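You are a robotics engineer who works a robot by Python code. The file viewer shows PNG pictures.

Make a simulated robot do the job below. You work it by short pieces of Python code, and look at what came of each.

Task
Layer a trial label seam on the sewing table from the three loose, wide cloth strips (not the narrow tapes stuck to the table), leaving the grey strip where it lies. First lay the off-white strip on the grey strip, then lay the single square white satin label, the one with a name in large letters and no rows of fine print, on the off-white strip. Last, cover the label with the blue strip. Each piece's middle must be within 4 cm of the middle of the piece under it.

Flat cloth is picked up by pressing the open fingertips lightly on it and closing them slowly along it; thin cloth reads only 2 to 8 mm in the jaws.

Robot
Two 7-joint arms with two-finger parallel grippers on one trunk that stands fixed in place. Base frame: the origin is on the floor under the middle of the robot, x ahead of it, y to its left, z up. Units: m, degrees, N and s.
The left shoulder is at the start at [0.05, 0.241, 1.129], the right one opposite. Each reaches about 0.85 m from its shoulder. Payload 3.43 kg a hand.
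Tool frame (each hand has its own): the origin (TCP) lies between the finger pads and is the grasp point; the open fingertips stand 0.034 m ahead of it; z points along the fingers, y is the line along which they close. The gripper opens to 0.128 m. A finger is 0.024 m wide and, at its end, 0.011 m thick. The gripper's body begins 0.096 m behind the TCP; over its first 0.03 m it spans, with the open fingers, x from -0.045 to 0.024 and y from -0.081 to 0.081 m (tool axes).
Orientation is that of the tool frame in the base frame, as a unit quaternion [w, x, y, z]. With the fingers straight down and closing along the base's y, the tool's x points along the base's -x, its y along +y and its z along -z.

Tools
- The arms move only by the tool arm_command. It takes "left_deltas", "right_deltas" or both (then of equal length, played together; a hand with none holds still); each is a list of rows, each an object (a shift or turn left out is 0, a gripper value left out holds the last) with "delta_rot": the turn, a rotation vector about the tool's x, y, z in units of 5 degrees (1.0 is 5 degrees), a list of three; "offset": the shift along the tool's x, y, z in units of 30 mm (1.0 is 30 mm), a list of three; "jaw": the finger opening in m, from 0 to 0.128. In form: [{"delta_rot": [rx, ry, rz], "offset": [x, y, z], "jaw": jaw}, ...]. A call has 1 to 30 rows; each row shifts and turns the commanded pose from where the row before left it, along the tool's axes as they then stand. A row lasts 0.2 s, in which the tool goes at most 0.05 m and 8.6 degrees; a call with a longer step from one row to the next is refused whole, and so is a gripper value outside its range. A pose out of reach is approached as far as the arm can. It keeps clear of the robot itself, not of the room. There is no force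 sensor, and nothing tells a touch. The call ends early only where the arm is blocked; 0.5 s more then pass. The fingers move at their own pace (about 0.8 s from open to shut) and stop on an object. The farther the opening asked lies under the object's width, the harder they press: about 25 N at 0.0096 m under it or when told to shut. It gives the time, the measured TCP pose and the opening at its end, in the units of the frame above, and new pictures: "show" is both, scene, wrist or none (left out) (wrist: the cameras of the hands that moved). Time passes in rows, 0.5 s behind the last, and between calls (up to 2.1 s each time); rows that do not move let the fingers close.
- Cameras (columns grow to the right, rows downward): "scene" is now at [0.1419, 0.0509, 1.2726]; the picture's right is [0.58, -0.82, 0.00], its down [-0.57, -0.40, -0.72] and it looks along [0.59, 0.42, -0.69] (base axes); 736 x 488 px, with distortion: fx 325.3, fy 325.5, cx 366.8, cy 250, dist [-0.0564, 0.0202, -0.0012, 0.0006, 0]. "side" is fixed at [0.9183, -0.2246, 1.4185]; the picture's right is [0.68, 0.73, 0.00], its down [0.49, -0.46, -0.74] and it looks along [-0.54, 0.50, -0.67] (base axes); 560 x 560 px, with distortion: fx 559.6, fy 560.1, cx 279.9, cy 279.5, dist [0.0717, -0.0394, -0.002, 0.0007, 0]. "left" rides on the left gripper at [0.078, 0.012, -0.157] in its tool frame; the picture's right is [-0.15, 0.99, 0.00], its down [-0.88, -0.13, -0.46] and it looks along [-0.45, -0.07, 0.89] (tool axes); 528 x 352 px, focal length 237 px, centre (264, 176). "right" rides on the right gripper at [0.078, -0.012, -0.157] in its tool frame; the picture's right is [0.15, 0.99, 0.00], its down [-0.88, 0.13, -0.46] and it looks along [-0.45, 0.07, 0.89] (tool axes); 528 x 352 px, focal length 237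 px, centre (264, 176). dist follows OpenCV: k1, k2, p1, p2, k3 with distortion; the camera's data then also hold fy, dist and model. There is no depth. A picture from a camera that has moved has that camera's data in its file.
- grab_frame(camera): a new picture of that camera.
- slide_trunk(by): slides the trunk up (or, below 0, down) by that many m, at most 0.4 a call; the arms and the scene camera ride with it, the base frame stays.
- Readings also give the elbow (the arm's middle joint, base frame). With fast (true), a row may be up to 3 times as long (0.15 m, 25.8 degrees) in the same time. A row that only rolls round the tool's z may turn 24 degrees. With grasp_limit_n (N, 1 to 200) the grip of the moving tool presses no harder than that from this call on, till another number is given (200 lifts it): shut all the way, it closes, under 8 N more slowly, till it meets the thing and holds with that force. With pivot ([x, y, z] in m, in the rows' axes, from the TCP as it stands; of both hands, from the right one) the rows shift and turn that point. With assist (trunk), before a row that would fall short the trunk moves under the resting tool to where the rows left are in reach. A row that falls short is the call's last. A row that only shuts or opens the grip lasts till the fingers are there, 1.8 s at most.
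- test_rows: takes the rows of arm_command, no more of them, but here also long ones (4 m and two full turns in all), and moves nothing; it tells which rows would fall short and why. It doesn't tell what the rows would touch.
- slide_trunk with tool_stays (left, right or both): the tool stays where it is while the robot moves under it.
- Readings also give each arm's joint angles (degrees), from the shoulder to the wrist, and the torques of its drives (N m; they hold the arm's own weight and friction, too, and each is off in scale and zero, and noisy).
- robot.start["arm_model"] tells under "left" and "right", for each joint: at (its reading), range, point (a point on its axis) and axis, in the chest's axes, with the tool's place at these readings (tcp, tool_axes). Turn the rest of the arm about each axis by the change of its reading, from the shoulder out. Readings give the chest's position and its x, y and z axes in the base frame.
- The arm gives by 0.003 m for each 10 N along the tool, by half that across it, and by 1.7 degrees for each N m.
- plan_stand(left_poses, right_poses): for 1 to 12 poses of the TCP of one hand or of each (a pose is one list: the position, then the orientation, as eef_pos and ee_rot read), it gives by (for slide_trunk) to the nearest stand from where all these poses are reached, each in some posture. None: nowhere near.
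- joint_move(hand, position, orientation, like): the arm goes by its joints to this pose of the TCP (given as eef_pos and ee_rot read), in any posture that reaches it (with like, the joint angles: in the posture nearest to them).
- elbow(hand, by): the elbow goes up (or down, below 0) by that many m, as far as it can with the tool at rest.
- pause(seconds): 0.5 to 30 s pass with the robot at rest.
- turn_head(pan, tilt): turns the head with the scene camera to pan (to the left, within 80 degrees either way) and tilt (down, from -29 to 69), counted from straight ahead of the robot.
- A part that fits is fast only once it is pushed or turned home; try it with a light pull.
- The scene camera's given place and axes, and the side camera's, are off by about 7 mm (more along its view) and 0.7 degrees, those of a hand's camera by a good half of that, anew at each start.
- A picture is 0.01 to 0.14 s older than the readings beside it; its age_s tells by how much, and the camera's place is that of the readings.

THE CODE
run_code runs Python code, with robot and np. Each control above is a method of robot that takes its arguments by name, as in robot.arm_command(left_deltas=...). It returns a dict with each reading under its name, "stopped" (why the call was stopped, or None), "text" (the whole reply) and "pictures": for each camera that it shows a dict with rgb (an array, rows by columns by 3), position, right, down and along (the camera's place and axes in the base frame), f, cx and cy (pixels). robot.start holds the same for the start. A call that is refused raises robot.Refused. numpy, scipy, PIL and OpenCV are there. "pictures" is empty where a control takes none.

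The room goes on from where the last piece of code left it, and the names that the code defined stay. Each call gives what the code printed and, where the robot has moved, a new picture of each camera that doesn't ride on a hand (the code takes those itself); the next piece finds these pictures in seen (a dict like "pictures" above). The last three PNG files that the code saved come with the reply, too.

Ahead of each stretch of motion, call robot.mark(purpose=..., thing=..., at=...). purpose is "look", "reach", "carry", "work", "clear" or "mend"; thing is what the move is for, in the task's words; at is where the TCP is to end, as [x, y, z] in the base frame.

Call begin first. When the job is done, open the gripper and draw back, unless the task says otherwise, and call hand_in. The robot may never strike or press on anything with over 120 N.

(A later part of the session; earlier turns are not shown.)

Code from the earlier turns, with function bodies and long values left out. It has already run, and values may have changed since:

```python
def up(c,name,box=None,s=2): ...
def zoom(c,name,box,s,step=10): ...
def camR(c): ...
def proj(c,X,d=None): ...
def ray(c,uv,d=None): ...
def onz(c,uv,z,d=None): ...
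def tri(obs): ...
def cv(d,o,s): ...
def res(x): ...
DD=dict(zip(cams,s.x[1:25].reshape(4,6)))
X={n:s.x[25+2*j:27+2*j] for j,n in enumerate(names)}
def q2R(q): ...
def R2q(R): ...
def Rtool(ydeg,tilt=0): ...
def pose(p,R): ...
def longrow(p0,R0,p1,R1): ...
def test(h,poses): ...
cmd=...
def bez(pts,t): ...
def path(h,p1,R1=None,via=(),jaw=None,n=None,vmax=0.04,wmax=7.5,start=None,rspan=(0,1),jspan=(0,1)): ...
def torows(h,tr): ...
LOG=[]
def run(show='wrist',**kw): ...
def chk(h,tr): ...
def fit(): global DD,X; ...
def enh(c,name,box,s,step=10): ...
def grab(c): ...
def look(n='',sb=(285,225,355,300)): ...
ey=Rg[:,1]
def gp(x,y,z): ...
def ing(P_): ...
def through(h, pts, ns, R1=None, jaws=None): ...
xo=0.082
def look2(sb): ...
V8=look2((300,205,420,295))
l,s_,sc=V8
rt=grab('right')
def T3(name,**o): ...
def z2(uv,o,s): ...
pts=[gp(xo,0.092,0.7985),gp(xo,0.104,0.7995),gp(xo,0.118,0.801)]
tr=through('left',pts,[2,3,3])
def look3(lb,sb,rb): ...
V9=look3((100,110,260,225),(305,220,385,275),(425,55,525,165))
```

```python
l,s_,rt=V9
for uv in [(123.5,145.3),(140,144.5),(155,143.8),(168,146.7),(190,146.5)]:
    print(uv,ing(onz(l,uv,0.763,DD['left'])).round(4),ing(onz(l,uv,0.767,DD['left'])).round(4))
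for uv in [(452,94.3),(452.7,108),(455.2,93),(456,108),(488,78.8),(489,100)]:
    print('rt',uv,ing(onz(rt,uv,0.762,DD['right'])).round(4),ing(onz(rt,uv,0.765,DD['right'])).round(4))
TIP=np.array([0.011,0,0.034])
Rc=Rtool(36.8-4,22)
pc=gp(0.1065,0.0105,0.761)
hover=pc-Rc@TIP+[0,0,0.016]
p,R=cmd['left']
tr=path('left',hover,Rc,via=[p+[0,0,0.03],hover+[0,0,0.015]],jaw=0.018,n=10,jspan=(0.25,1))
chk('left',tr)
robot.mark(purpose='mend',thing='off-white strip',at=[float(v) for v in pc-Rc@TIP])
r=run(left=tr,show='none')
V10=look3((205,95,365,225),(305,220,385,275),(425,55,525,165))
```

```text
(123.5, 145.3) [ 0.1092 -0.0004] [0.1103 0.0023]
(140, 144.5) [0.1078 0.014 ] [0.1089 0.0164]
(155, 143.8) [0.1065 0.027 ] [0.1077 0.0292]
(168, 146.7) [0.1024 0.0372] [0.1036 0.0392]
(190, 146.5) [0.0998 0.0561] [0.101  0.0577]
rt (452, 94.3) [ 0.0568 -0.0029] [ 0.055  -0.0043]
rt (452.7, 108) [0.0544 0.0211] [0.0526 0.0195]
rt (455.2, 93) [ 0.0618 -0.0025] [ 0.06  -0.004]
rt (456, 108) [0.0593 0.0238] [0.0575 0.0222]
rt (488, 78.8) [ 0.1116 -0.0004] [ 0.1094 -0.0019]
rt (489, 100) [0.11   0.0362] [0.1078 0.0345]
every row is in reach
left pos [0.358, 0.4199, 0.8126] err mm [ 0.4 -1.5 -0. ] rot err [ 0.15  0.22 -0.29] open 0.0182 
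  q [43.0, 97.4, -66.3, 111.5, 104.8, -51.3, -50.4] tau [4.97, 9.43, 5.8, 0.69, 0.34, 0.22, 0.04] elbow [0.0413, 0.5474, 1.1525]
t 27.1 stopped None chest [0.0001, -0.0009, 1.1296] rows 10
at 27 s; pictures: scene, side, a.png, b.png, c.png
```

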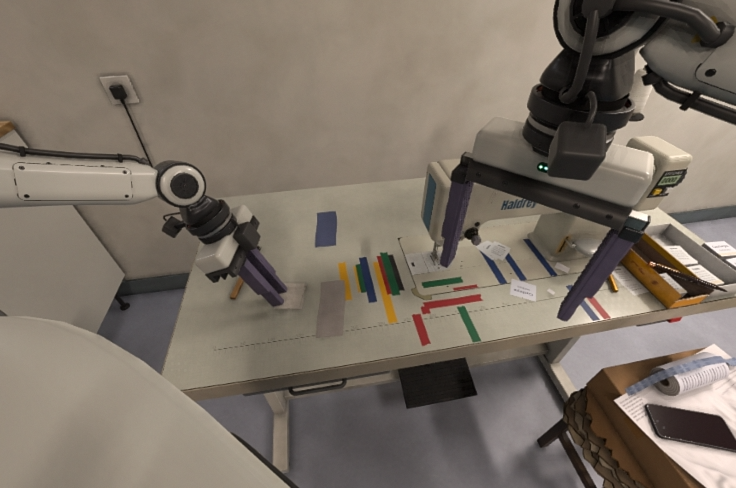

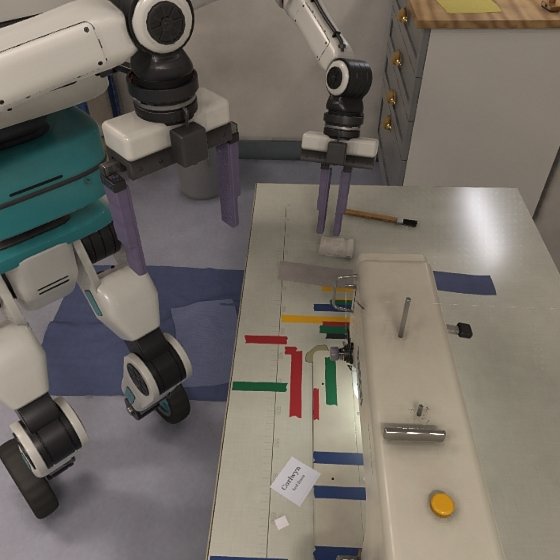

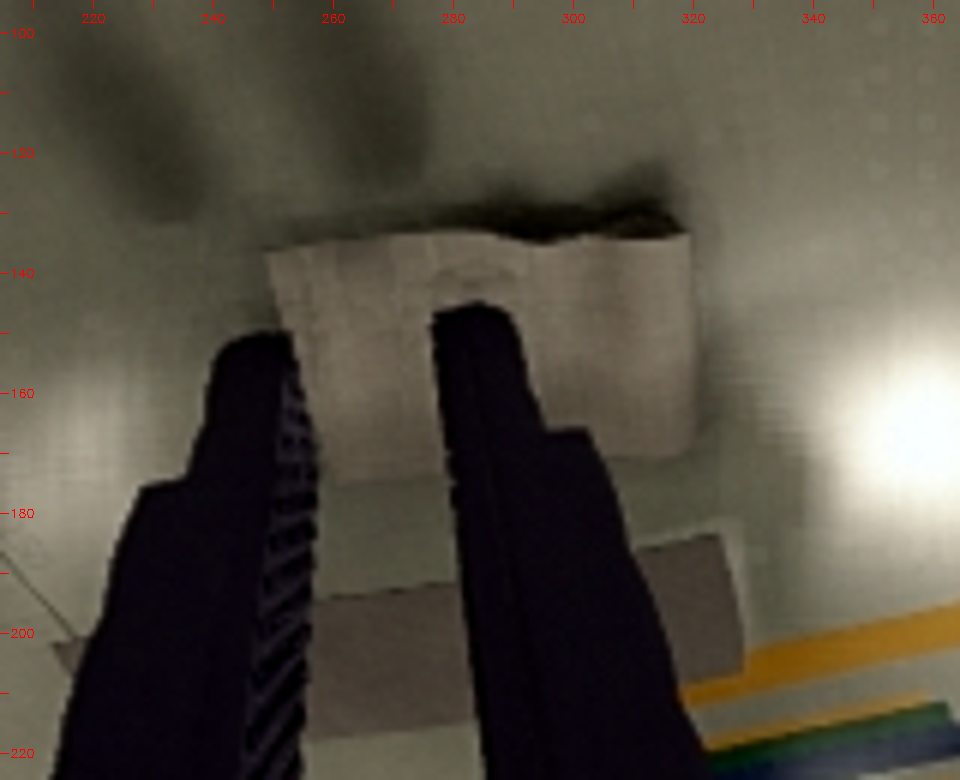

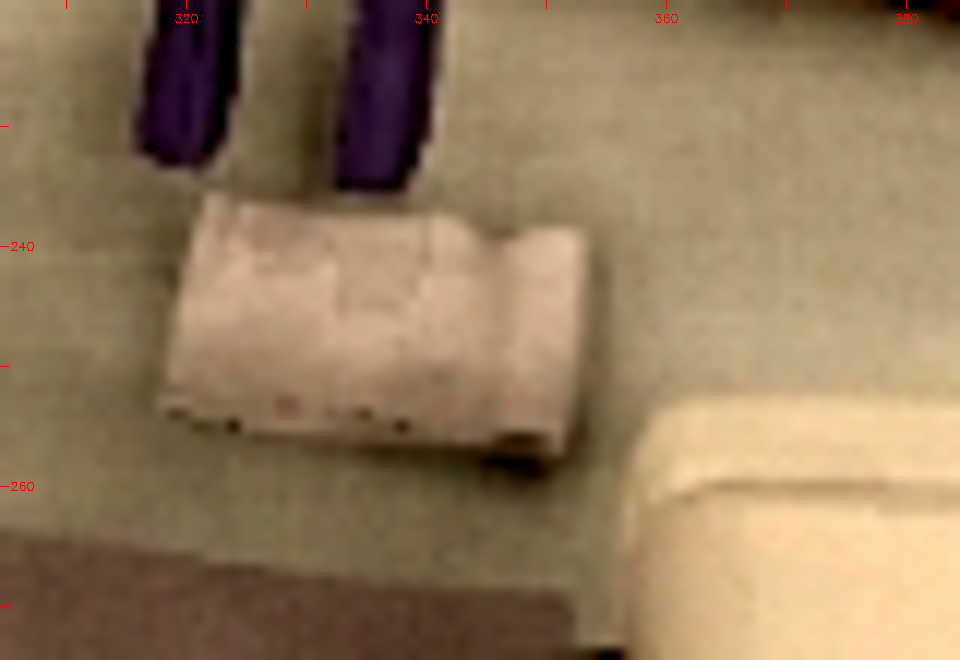

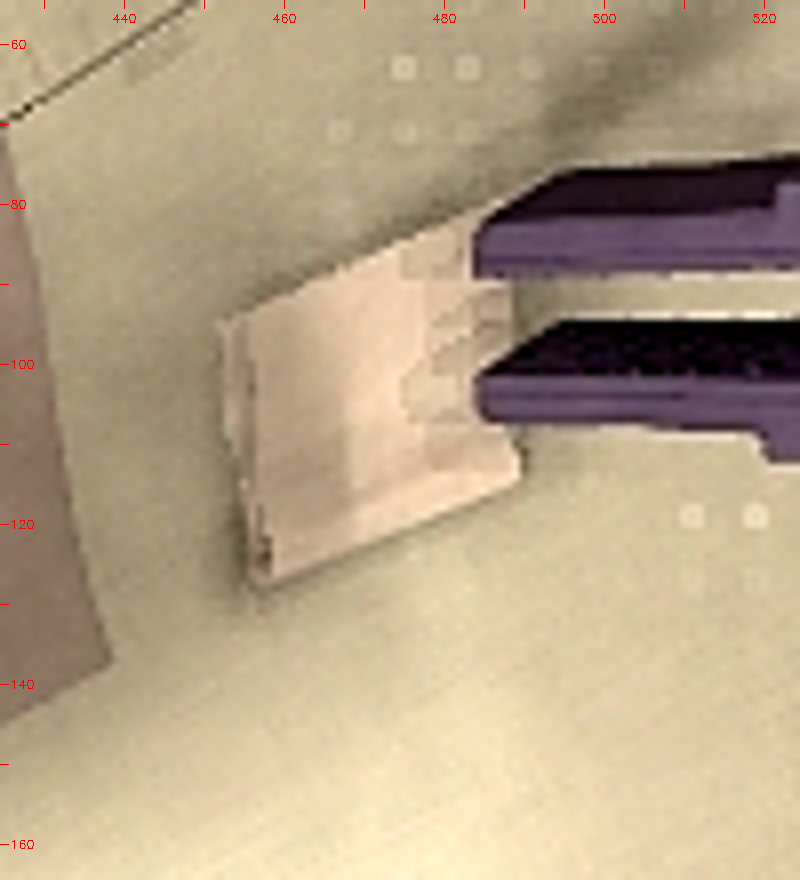

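```python
l=V10[0]; r=LOG[-1]; pt=np.array(r['left_eef_pos']);Rt=q2R(r['left_ee_rot'])
def intool(pic,uv,pt,Rt,zt=0.034):
    p,v=ray(pic,uv,DD['left']); p=Rt.T@(p-pt); v=Rt.T@v; return p+v*(zt-p[2])/v[2]
for uv in[(253.3,149.7),(276.3,146.3),(246,150.5),(284,145)]:
    t=intool(l,uv,pt,Rt); w=pt+Rt@t; print('tip',t.round(4),ing(w).round(4),w[2].round(4))
for uv in [(248.7,136.3),(262,134),(275,132.8),(285,133)]:
    print(uv,[ing(onz(l,uv,z,DD['left'])).round(4) for z in(0.761,0.763,0.766)])
x=tri([ray(l,(248.7,136.3),DD['left']),ray(V9[0],(123.5,145.3),DD['left'])]);print(ing(x),x[2])
x=tri([ray(l,(248.7,136.3),DD['left']),ray(V10[1],(321.8,235.6),DD['side'])]);print(ing(x),x[2])
for n,uv in (('gnl',(213,201.7)),('gfl',(324.3,183.3))): print(n,ing(onz(l,uv,0.762,DD['left'])).round(4),ing(X[n]).round(4))
```

```text
tip [ 0.0115 -0.008   0.034 ] [0.1062 0.0018] 0.7768
tip [0.0116 0.0116 0.034 ] [0.105  0.0214] 0.7767
tip [ 0.0117 -0.0142  0.034 ] [ 0.1068 -0.0044] 0.7768
tip [0.0117 0.0181 0.034 ] [0.1047 0.0279] 0.7766
(248.7, 136.3) [array([ 0.1086, -0.0015]), array([ 0.1102, -0.0011]), array([ 0.1126, -0.0005])]
(262, 134) [array([0.1083, 0.0105]), array([0.1098, 0.0107]), array([0.1122, 0.0111])]
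(275, 132.8) [array([0.1068, 0.0218]), array([0.1084, 0.022 ]), array([0.1107, 0.0221])]
(285, 133) [array([0.1044, 0.0304]), array([0.106 , 0.0304]), array([0.1084, 0.0304])]
[ 0.10882899 -0.00146504] 0.7613480515996306
[ 0.11031044 -0.00146048] 0.7631905576576491
gnl [ 0.0252 -0.0667] [ 0.024  -0.0672]
gfl [0.025  0.0631] [0.0241 0.0632]
at 27 s; pictures: none, as the robot has not moved
```

```python
p,R=cmd['left']
tr=path('left',p+0.002*ey+np.array([0,0,-0.0175]),n=4)
r=run(left=tr,show='none')
V11=look3((205,105,345,205),(305,220,385,275),(425,55,525,165))
```

```text
left pos [0.3597, 0.4218, 0.797] err mm [ 0.5 -0.8  1.9] rot err [ 0.1   0.12 -0.28] open 0.0184 
  q [41.9, 95.9, -67.3, 109.9, 104.3, -49.5, -51.2] tau [3.86, 8.44, 4.55, 0.43, -0.14, 0.31, 0.07] elbow [0.0463, 0.5511, 1.1473]
t 28.0 stopped None chest [-0.0002, -0.0013, 1.1297] rows 4
at 28 s; pictures: scene, side, a.png, b.png, c.png
```

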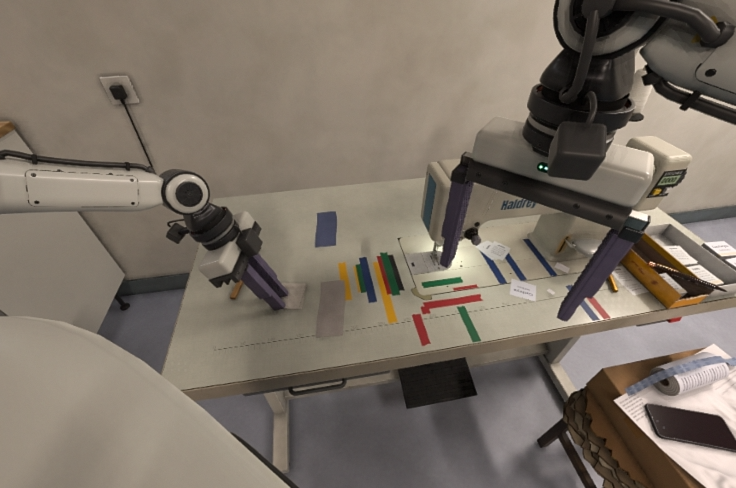

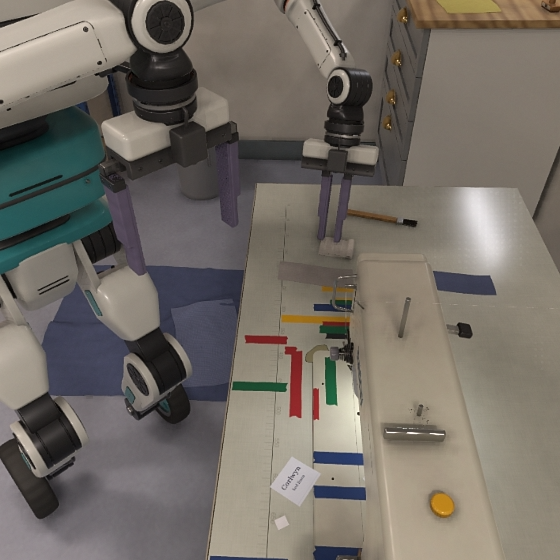

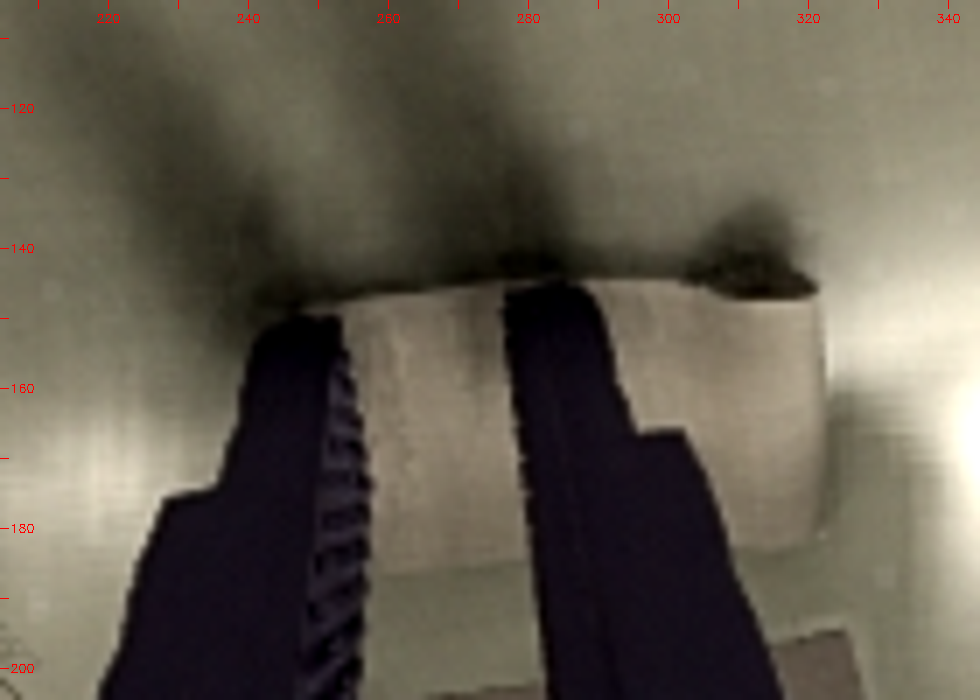

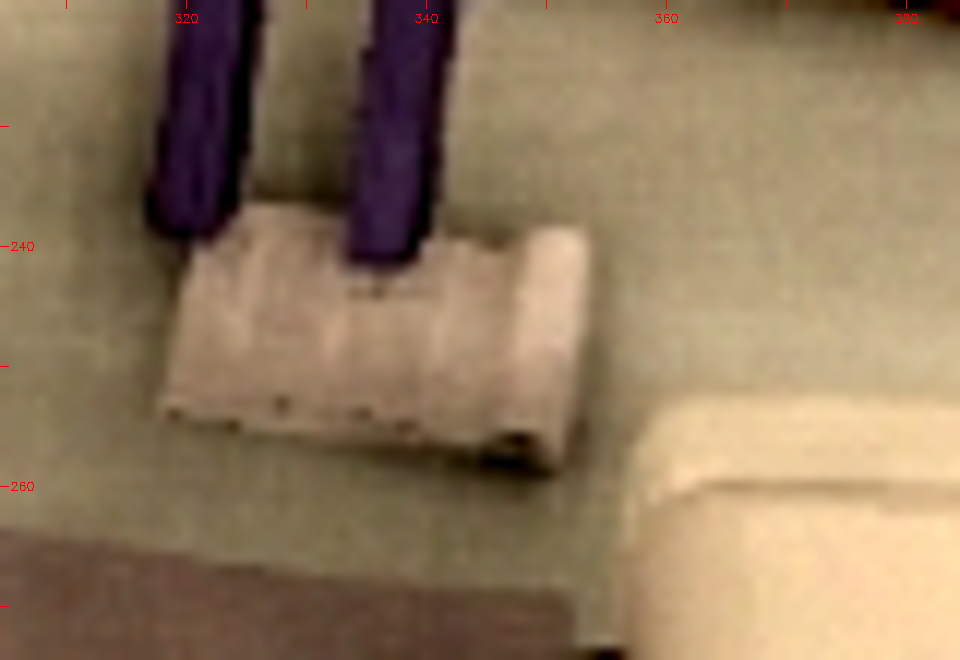

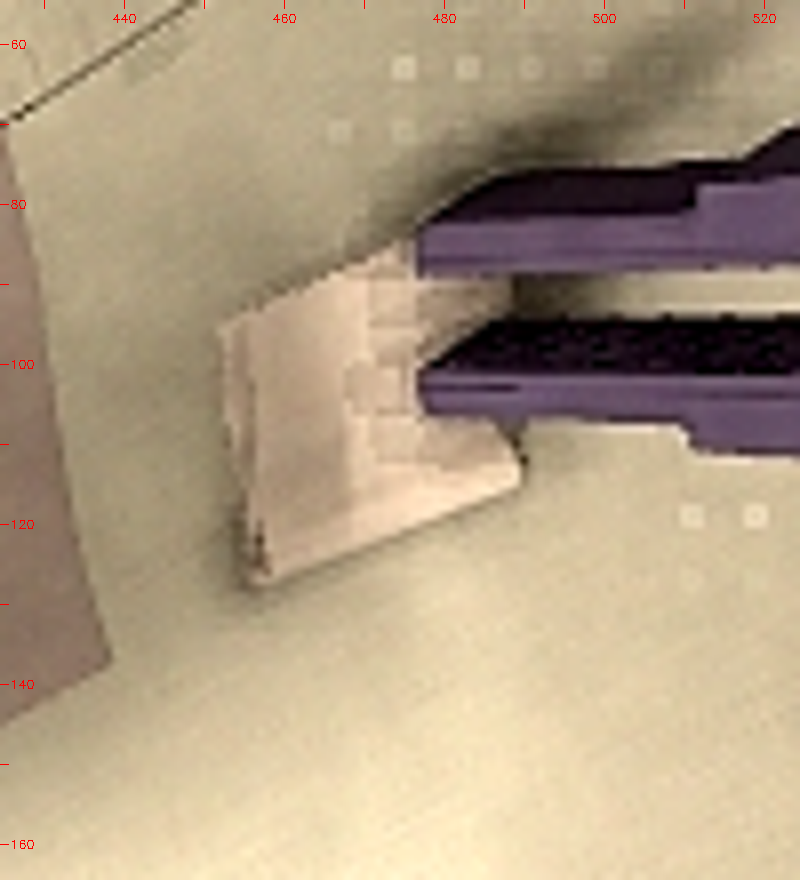

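```python
p,R=cmd['left']
r=run(left=[(p,R,j) for j in (0.0144,0.0108,0.0072,0.0036,0.0)]+[(p,R,None)],show='none')
V12=look3((205,105,345,205),(305,220,385,275),(425,55,525,165))
```

```text
left pos [0.3602, 0.422, 0.797] err mm [ 1.  -0.6  1.9] rot err [-0.18  0.02 -0.07] open 0.001 
  q [41.8, 96.0, -67.3, 110.0, 104.2, -49.3, -51.4] tau [4.17, 8.62, 4.64, 0.26, -0.01, 0.14, 0.02] elbow [0.0457, 0.5496, 1.1416]
t 30.8 stopped None chest [-0.0002, -0.0013, 1.1296] rows 6
at 31 s; pictures: scene, side, a.png, b.png, c.png
```

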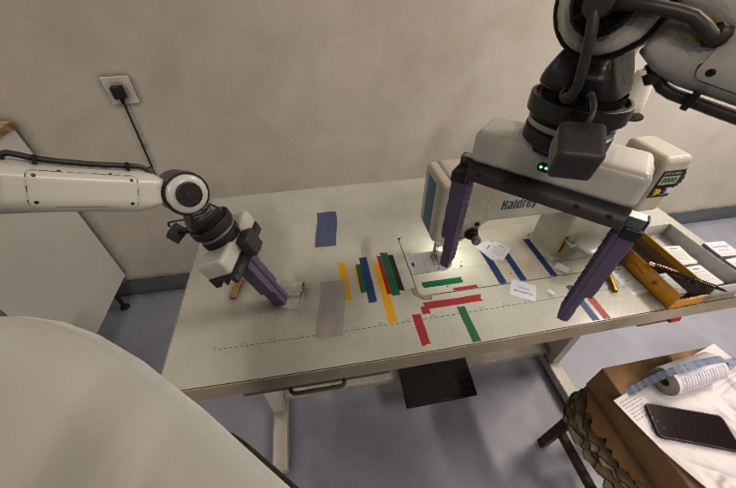

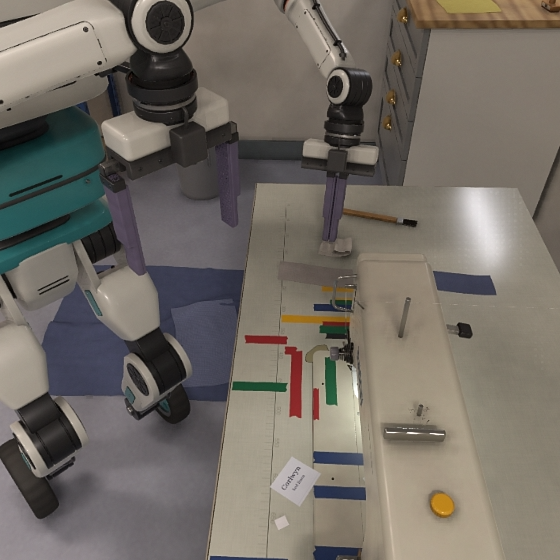

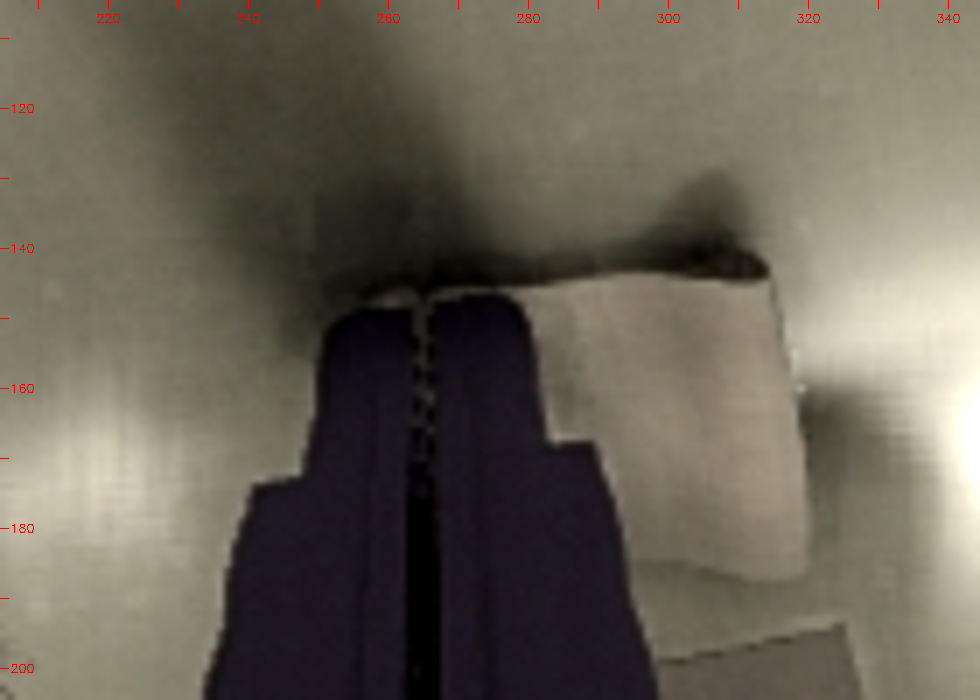

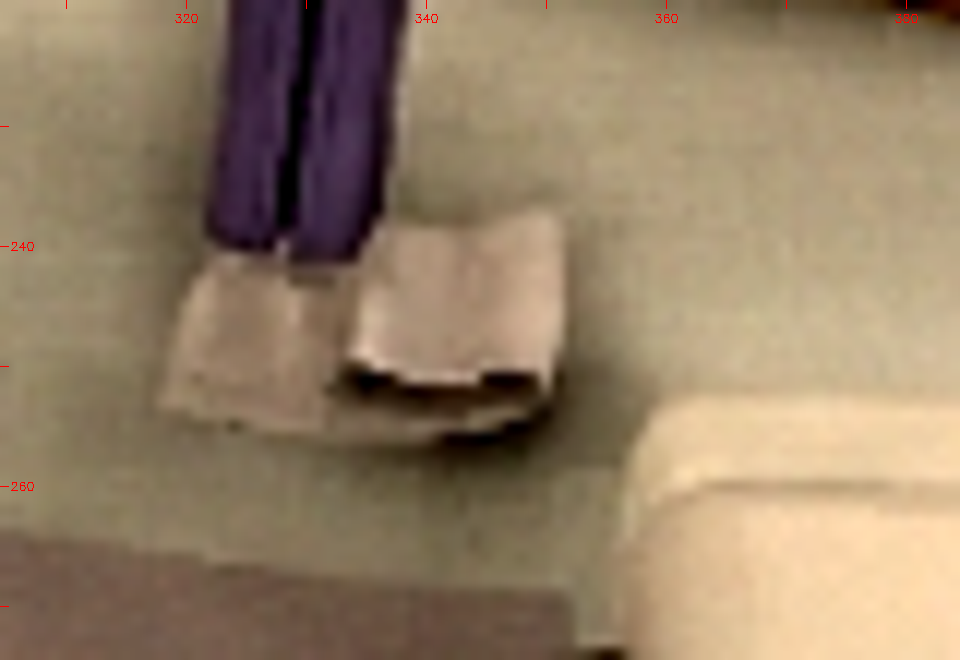

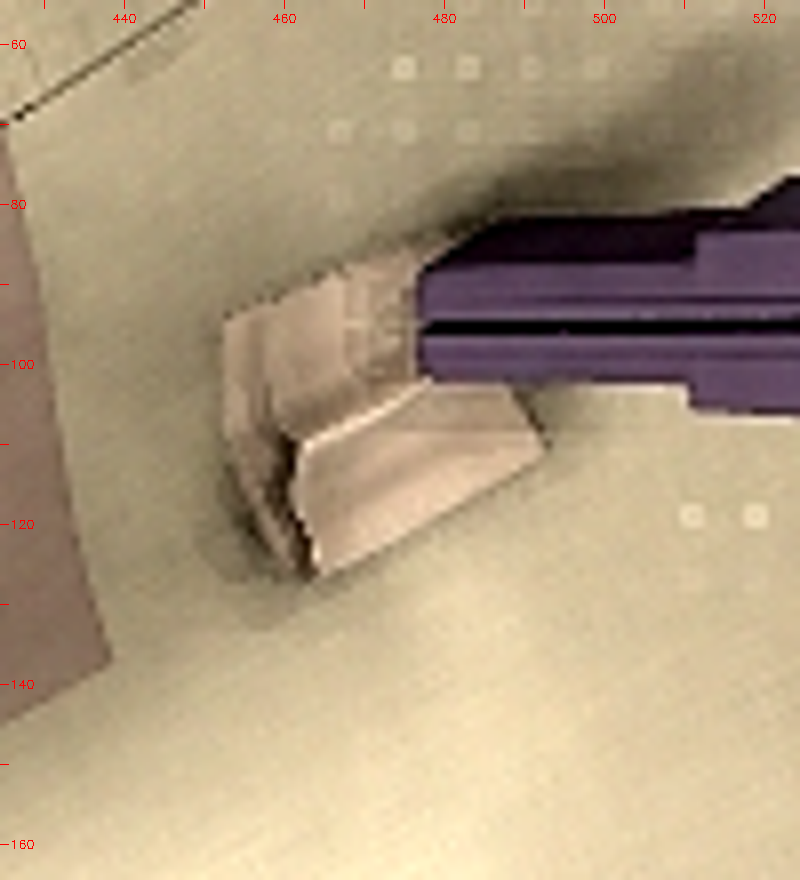

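```python
p,R=cmd['left']
Rc2=Rtool(36.8,22)
def tcp(x,y,h,R_): return gp(x,y,0.761+h)-R_@TIP
pts=[tcp(0.104,0.025,0.06,R),tcp(0.085,0.045,0.135,R),tcp(0.022,0.062,0.150,Rc2)]
tr=through('left',pts,[5,4,5],R1=Rc2)
robot.mark(purpose='carry',thing='off-white strip',at=[float(v) for v in tcp(0.022,-0.055,0.002,Rc2)])
r=run(left=tr,show='none')
def look4(lb,sb,cb):
    l=grab('left'); s_=grab('side'); sc=grab('scene')
    enh(l,'a.png',lb,max(1,int(1000/(lb[2]-lb[0])))); enh(s_,'b.png',sb,int(900/(sb[2]-sb[0]))); enh(sc,'c.png',cb,int(800/(cb[2]-cb[0])))
    return l,s_,sc
V13=look4((150,20,380,220),(270,190,400,300),(260,200,380,345))
```

```text
left pos [0.4493, 0.3849, 0.9472] err mm [-0.   0.4  0.6] rot err [ 0.28 -0.07 -0.12] open 0.0 
  q [56.3, 79.3, -45.3, 103.1, 98.5, -83.8, -31.4] tau [8.84, 6.45, 6.47, 0.42, 0.22, 0.33, 0.02] elbow [0.1169, 0.5416, 1.1025]
t 34.0 stopped None chest [0.0001, -0.001, 1.1296] rows 14
at 34 s; pictures: scene, side, a.png, b.png, c.png
```

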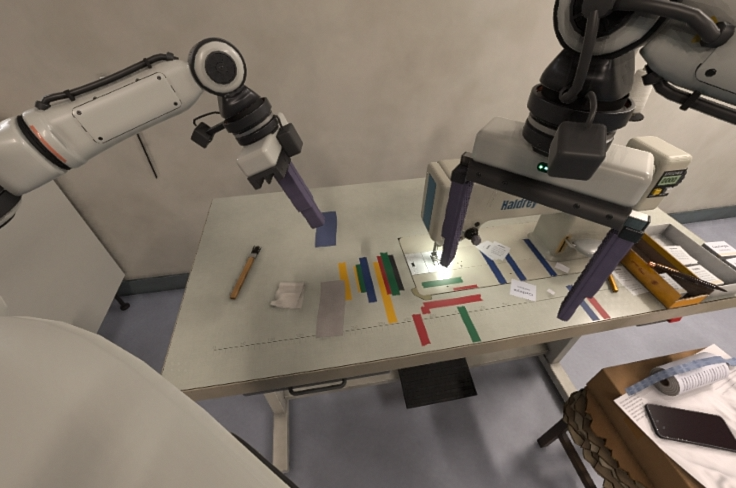

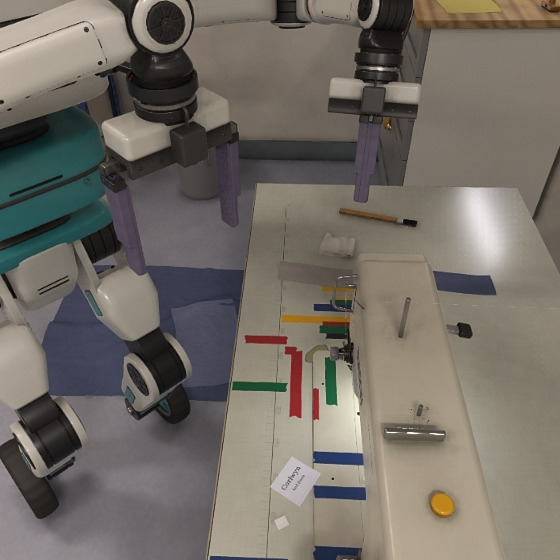

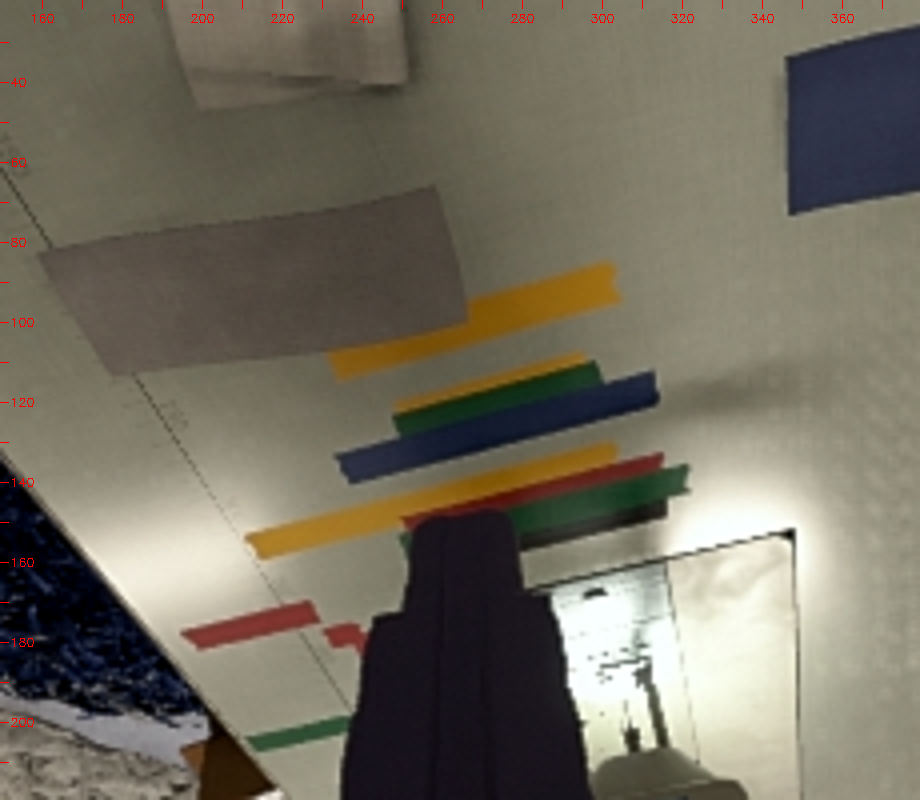

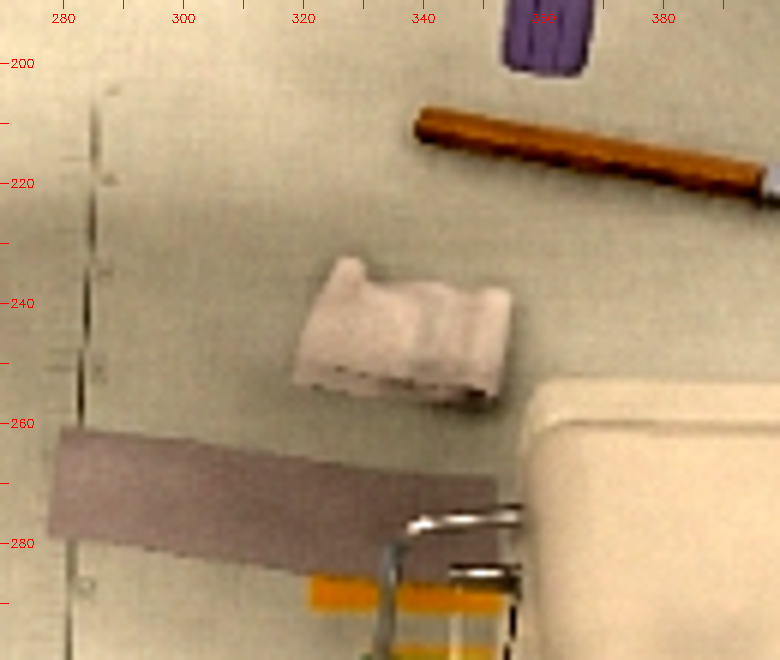

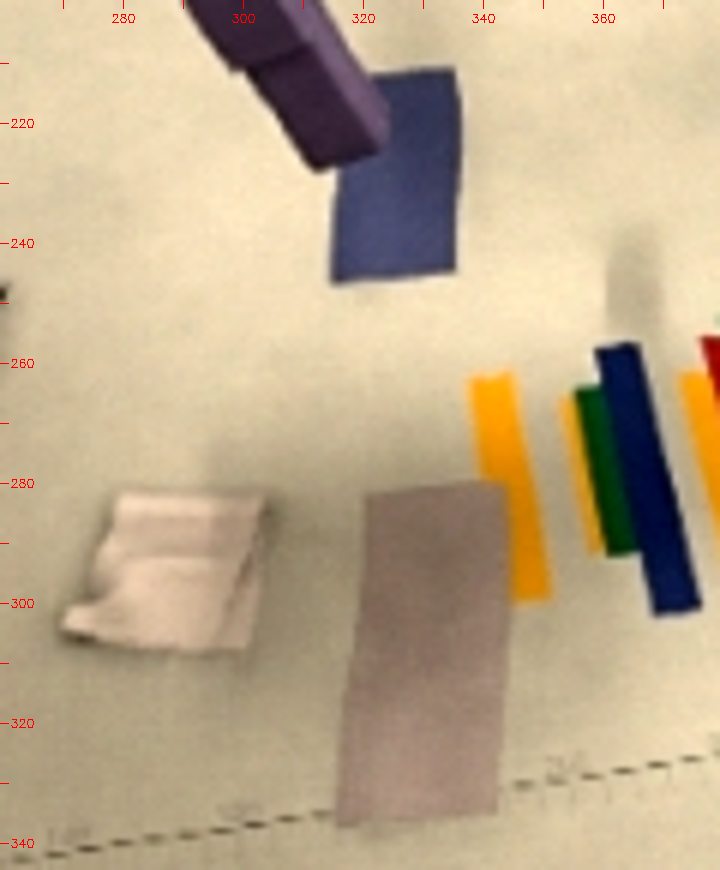

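```python
l,s_,sc=V13; rt=grab('right')
enh(sc,'a.png',(262,274,312,314),20); enh(s_,'b.png',(310,225,362,268),20); enh(rt,'c.png',(440,65,515,140),12)
```

```text
at 34 s; pictures: a.png, b.png, c.png
```

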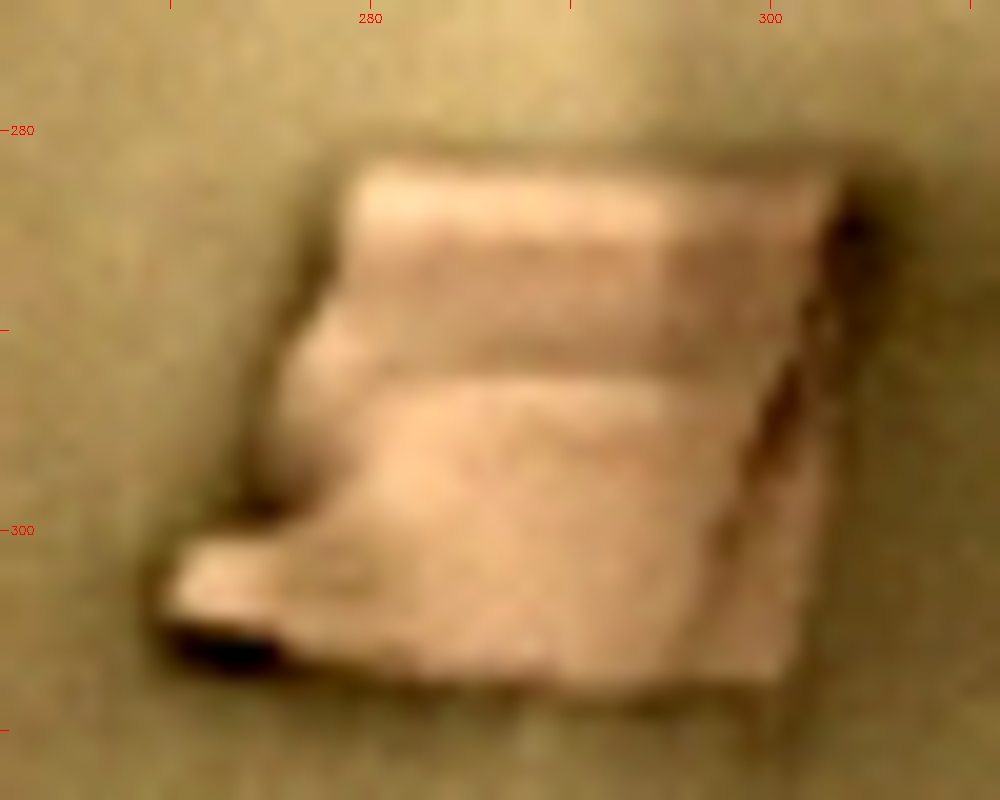

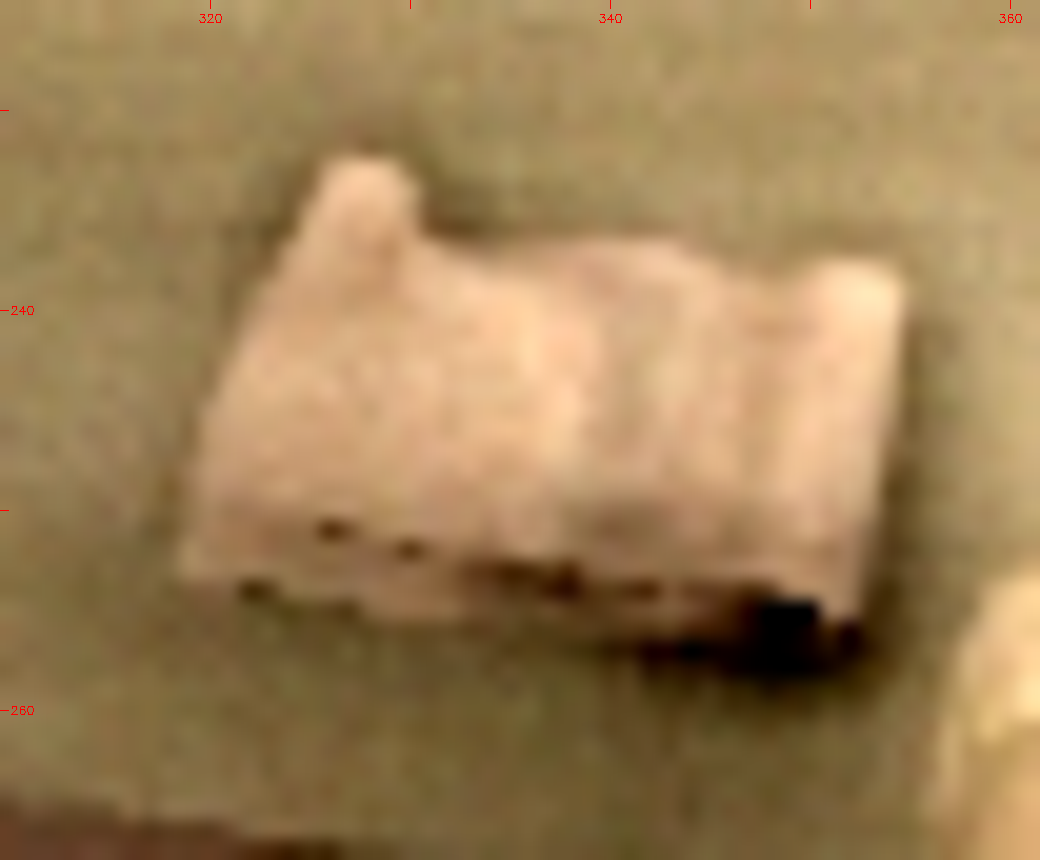

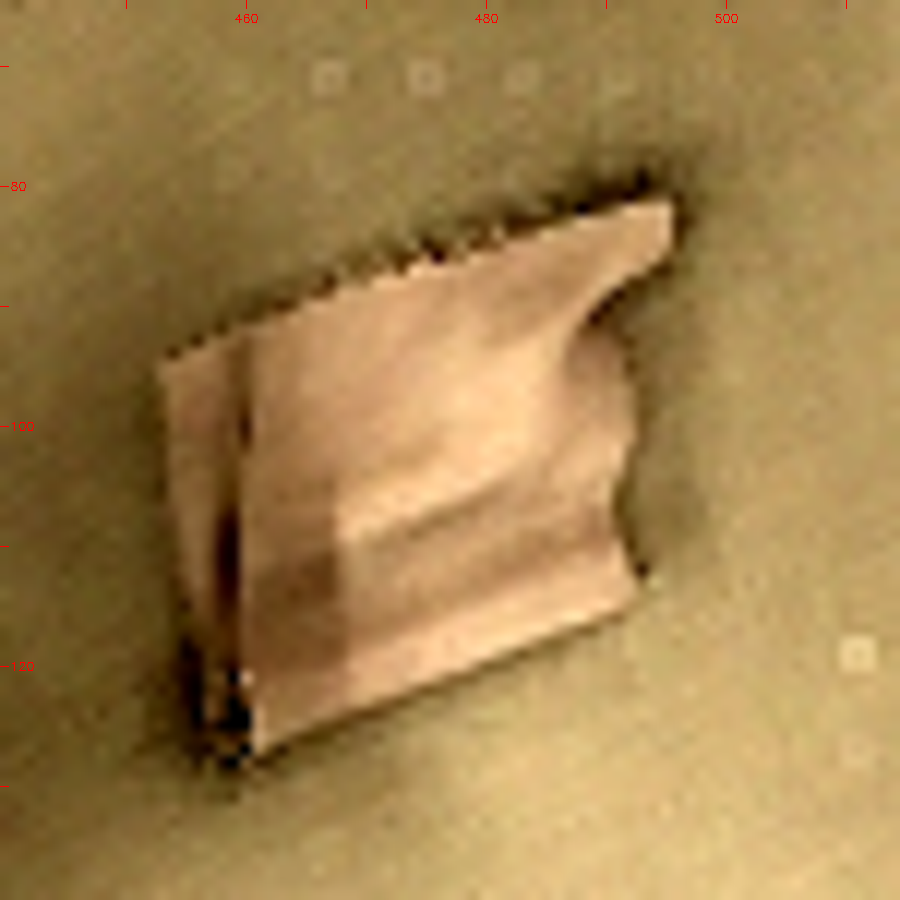

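```python
T3('corner',side=(s_,z2((320,165),(310,225),20)),right=(rt,z2((668,200),(440,65),12)),scene=(sc,z2((165,615),(262,274),20)))
T3('pleat top',side=(s_,z2((390,160),(310,225),20)),right=(rt,z2((675,245),(440,65),12)),scene=(sc,z2((190,540),(262,274),20)))
T3('A end right',right=(rt,z2((255,325),(440,65),12)),scene=(sc,z2((665,675),(262,274),20)))
T3('B end right',side=(s_,z2((180,578),(310,225),20)),right=(rt,z2((158,368),(440,65),12)),scene=(sc,z2((790,680),(262,274),20)))
T3('fold left',side=(s_,z2((900,275),(310,225),20)),right=(rt,z2((640,595),(440,65),12)),scene=(sc,z2((355,165),(262,274),20)))
T3('fold right',side=(s_,z2((860,610),(310,225),20)),right=(rt,z2((255,755),(440,65),12)),scene=(sc,z2((845,175),(262,274),20)))
p,R=cmd['left']
hover=gp(0.119,0.016,0.795+0.024)
tr=path('left',hover,Rtool(36.8-3),via=[hover+[0,0,0.06]],jaw=0.032)
robot.mark(purpose='mend',thing='off-white strip',at=[float(v) for v in gp(0.119,0.016,0.795)])
r=run(left=tr,show='none')
V14=look3((205,105,345,225),(305,220,385,275),(425,55,525,165))
```

```text
corner [0.1173 0.0052] 0.7668 [array([ 0.5, -0.4]), array([-0.5, -0.6]), array([ 0.2, -0.1])]
pleat top [0.1157 0.0115] 0.7694 [array([ 0.3, -0.4]), array([-0.4,  0. ]), array([0.1, 0.2])]
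A end right [ 0.0686 -0.0017] 0.7645 [array([-0., -0.]), array([-0., -0.])]
B end right [ 0.057  -0.0013] 0.7626 [array([ 0. , -0.1]), array([-0.2,  0. ]), array([-0.1, -0. ])]
fold left [0.108  0.0605] 0.7682 [array([ 0.2, -0.4]), array([-0.8,  0.1]), array([-0.1,  0.1])]
fold right [0.0583 0.0604] 0.7663 [array([-0.2,  0.1]), array([-0.5,  0.1]), array([-0.4, -0.3])]
left pos [0.3558, 0.4332, 0.8194] err mm [-0.1  0.6  0.4] rot err [-0.1   0.05  0.01] open 0.0321 
  q [42.7, 86.0, -55.1, 113.5, 82.3, -79.9, -29.1] tau [6.58, 8.56, 5.96, 1.13, -0.06, 0.05, 0.07] elbow [0.0838, 0.5497, 1.1093]
t 35.9 stopped None chest [0.0, -0.001, 1.1296] rows 7
at 36 s; pictures: scene, side, a.png, b.png, c.png
```

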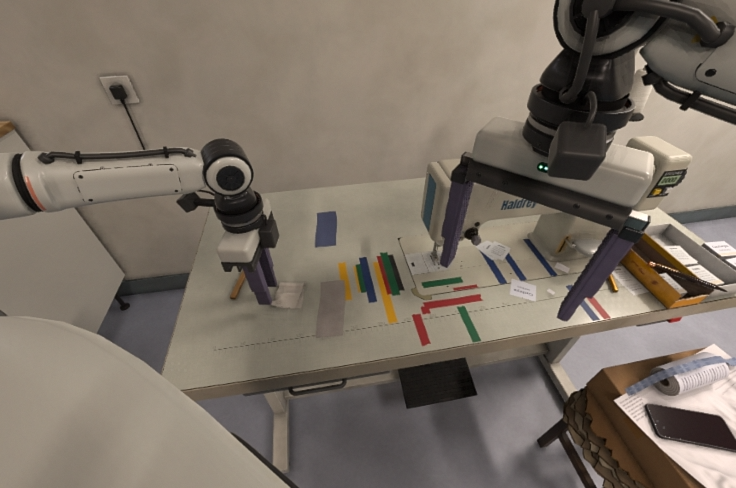

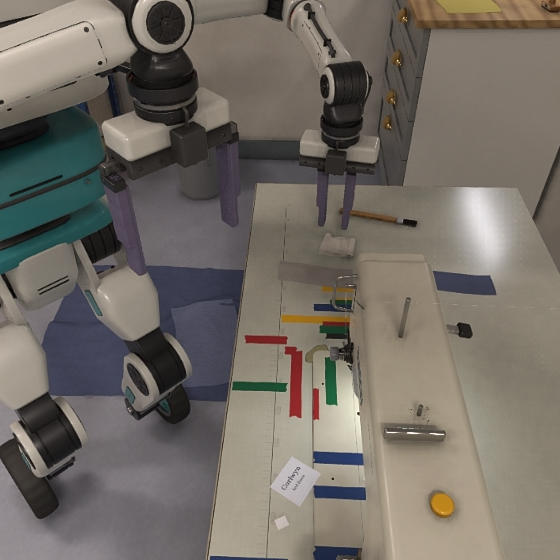

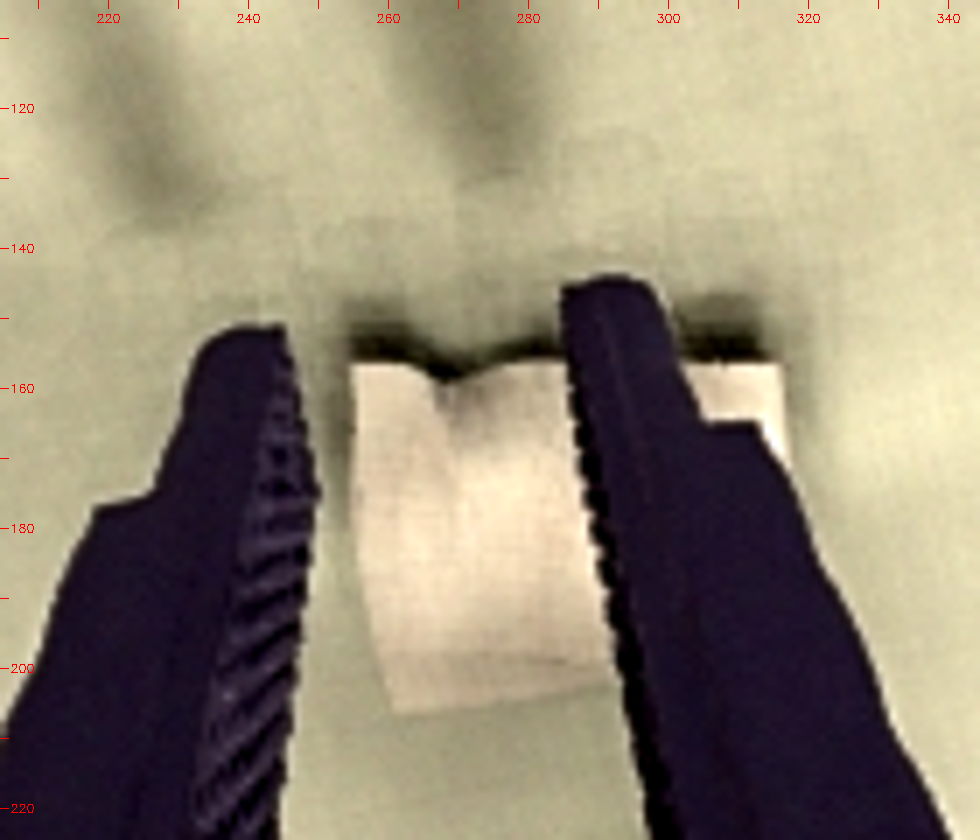

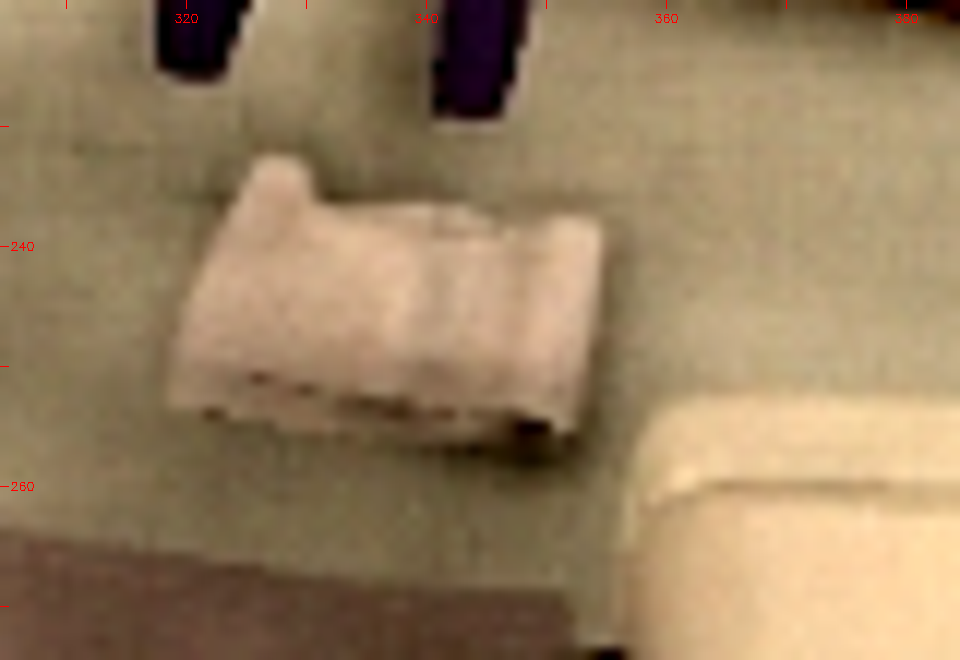

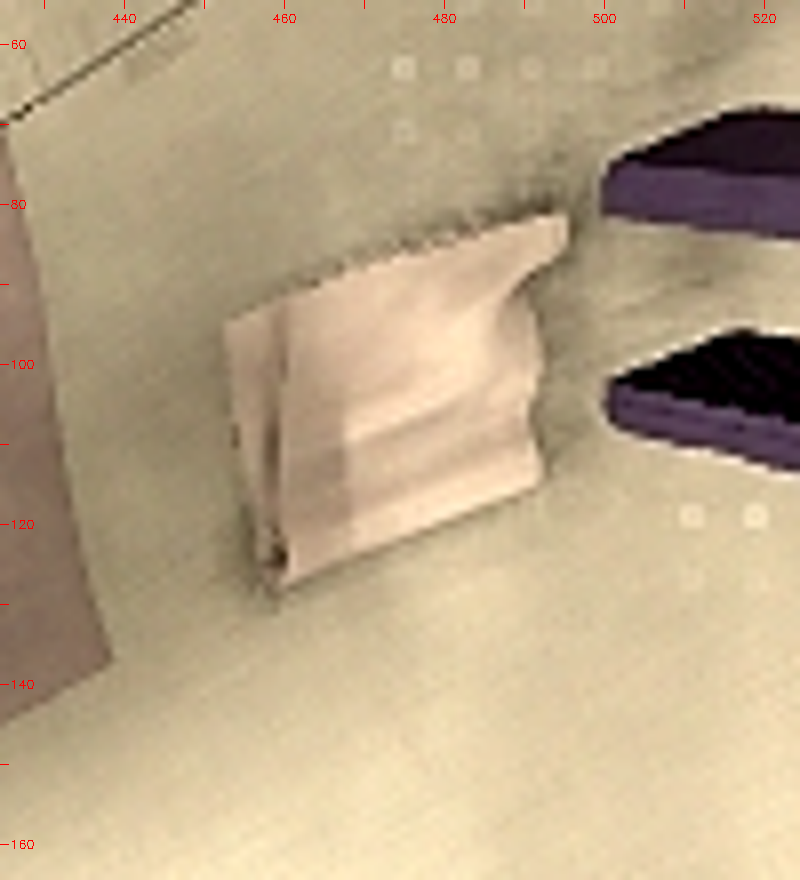

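```python
tr=path('left',gp(0.1185,0.016,0.7935),n=5)
r=run(left=tr,show='none')
a=grab('left')
p,R=cmd['left']
r=run(left=[(p,R,j) for j in np.linspace(0.032,0,8)[1:]]+[(p,R,None)],show='none',grasp_limit_n=12)
V15=look3((205,105,345,225),(305,220,385,275),(425,55,525,165))
```

```text
left pos [0.3553, 0.43, 0.7952] err mm [-0.9 -2.2  1.7] rot err [-0.31 -0.09  0.01] open 0.032 
  q [40.5, 84.6, -56.6, 112.2, 79.7, -76.6, -28.7] tau [5.3, 7.88, 4.48, 1.09, -0.07, 0.33, 0.06] elbow [0.0886, 0.5502, 1.1003]
t 37.2 stopped None chest [-0.0004, -0.0014, 1.1297] rows 5
left pos [0.3558, 0.4298, 0.7953] err mm [-0.4 -2.4  1.8] rot err [-0.11 -0.2  -0.25] open 0.0016 
  q [40.5, 84.4, -56.4, 111.9, 80.1, -76.9, -28.7] tau [5.5, 8.43, 4.64, 1.03, -0.13, 0.22, 0.1] elbow [0.0895, 0.5479, 1.0997]
t 41.0 stopped None chest [-0.0002, -0.0013, 1.1296] rows 8
at 41 s; pictures: scene, side, a.png, b.png, c.png
```

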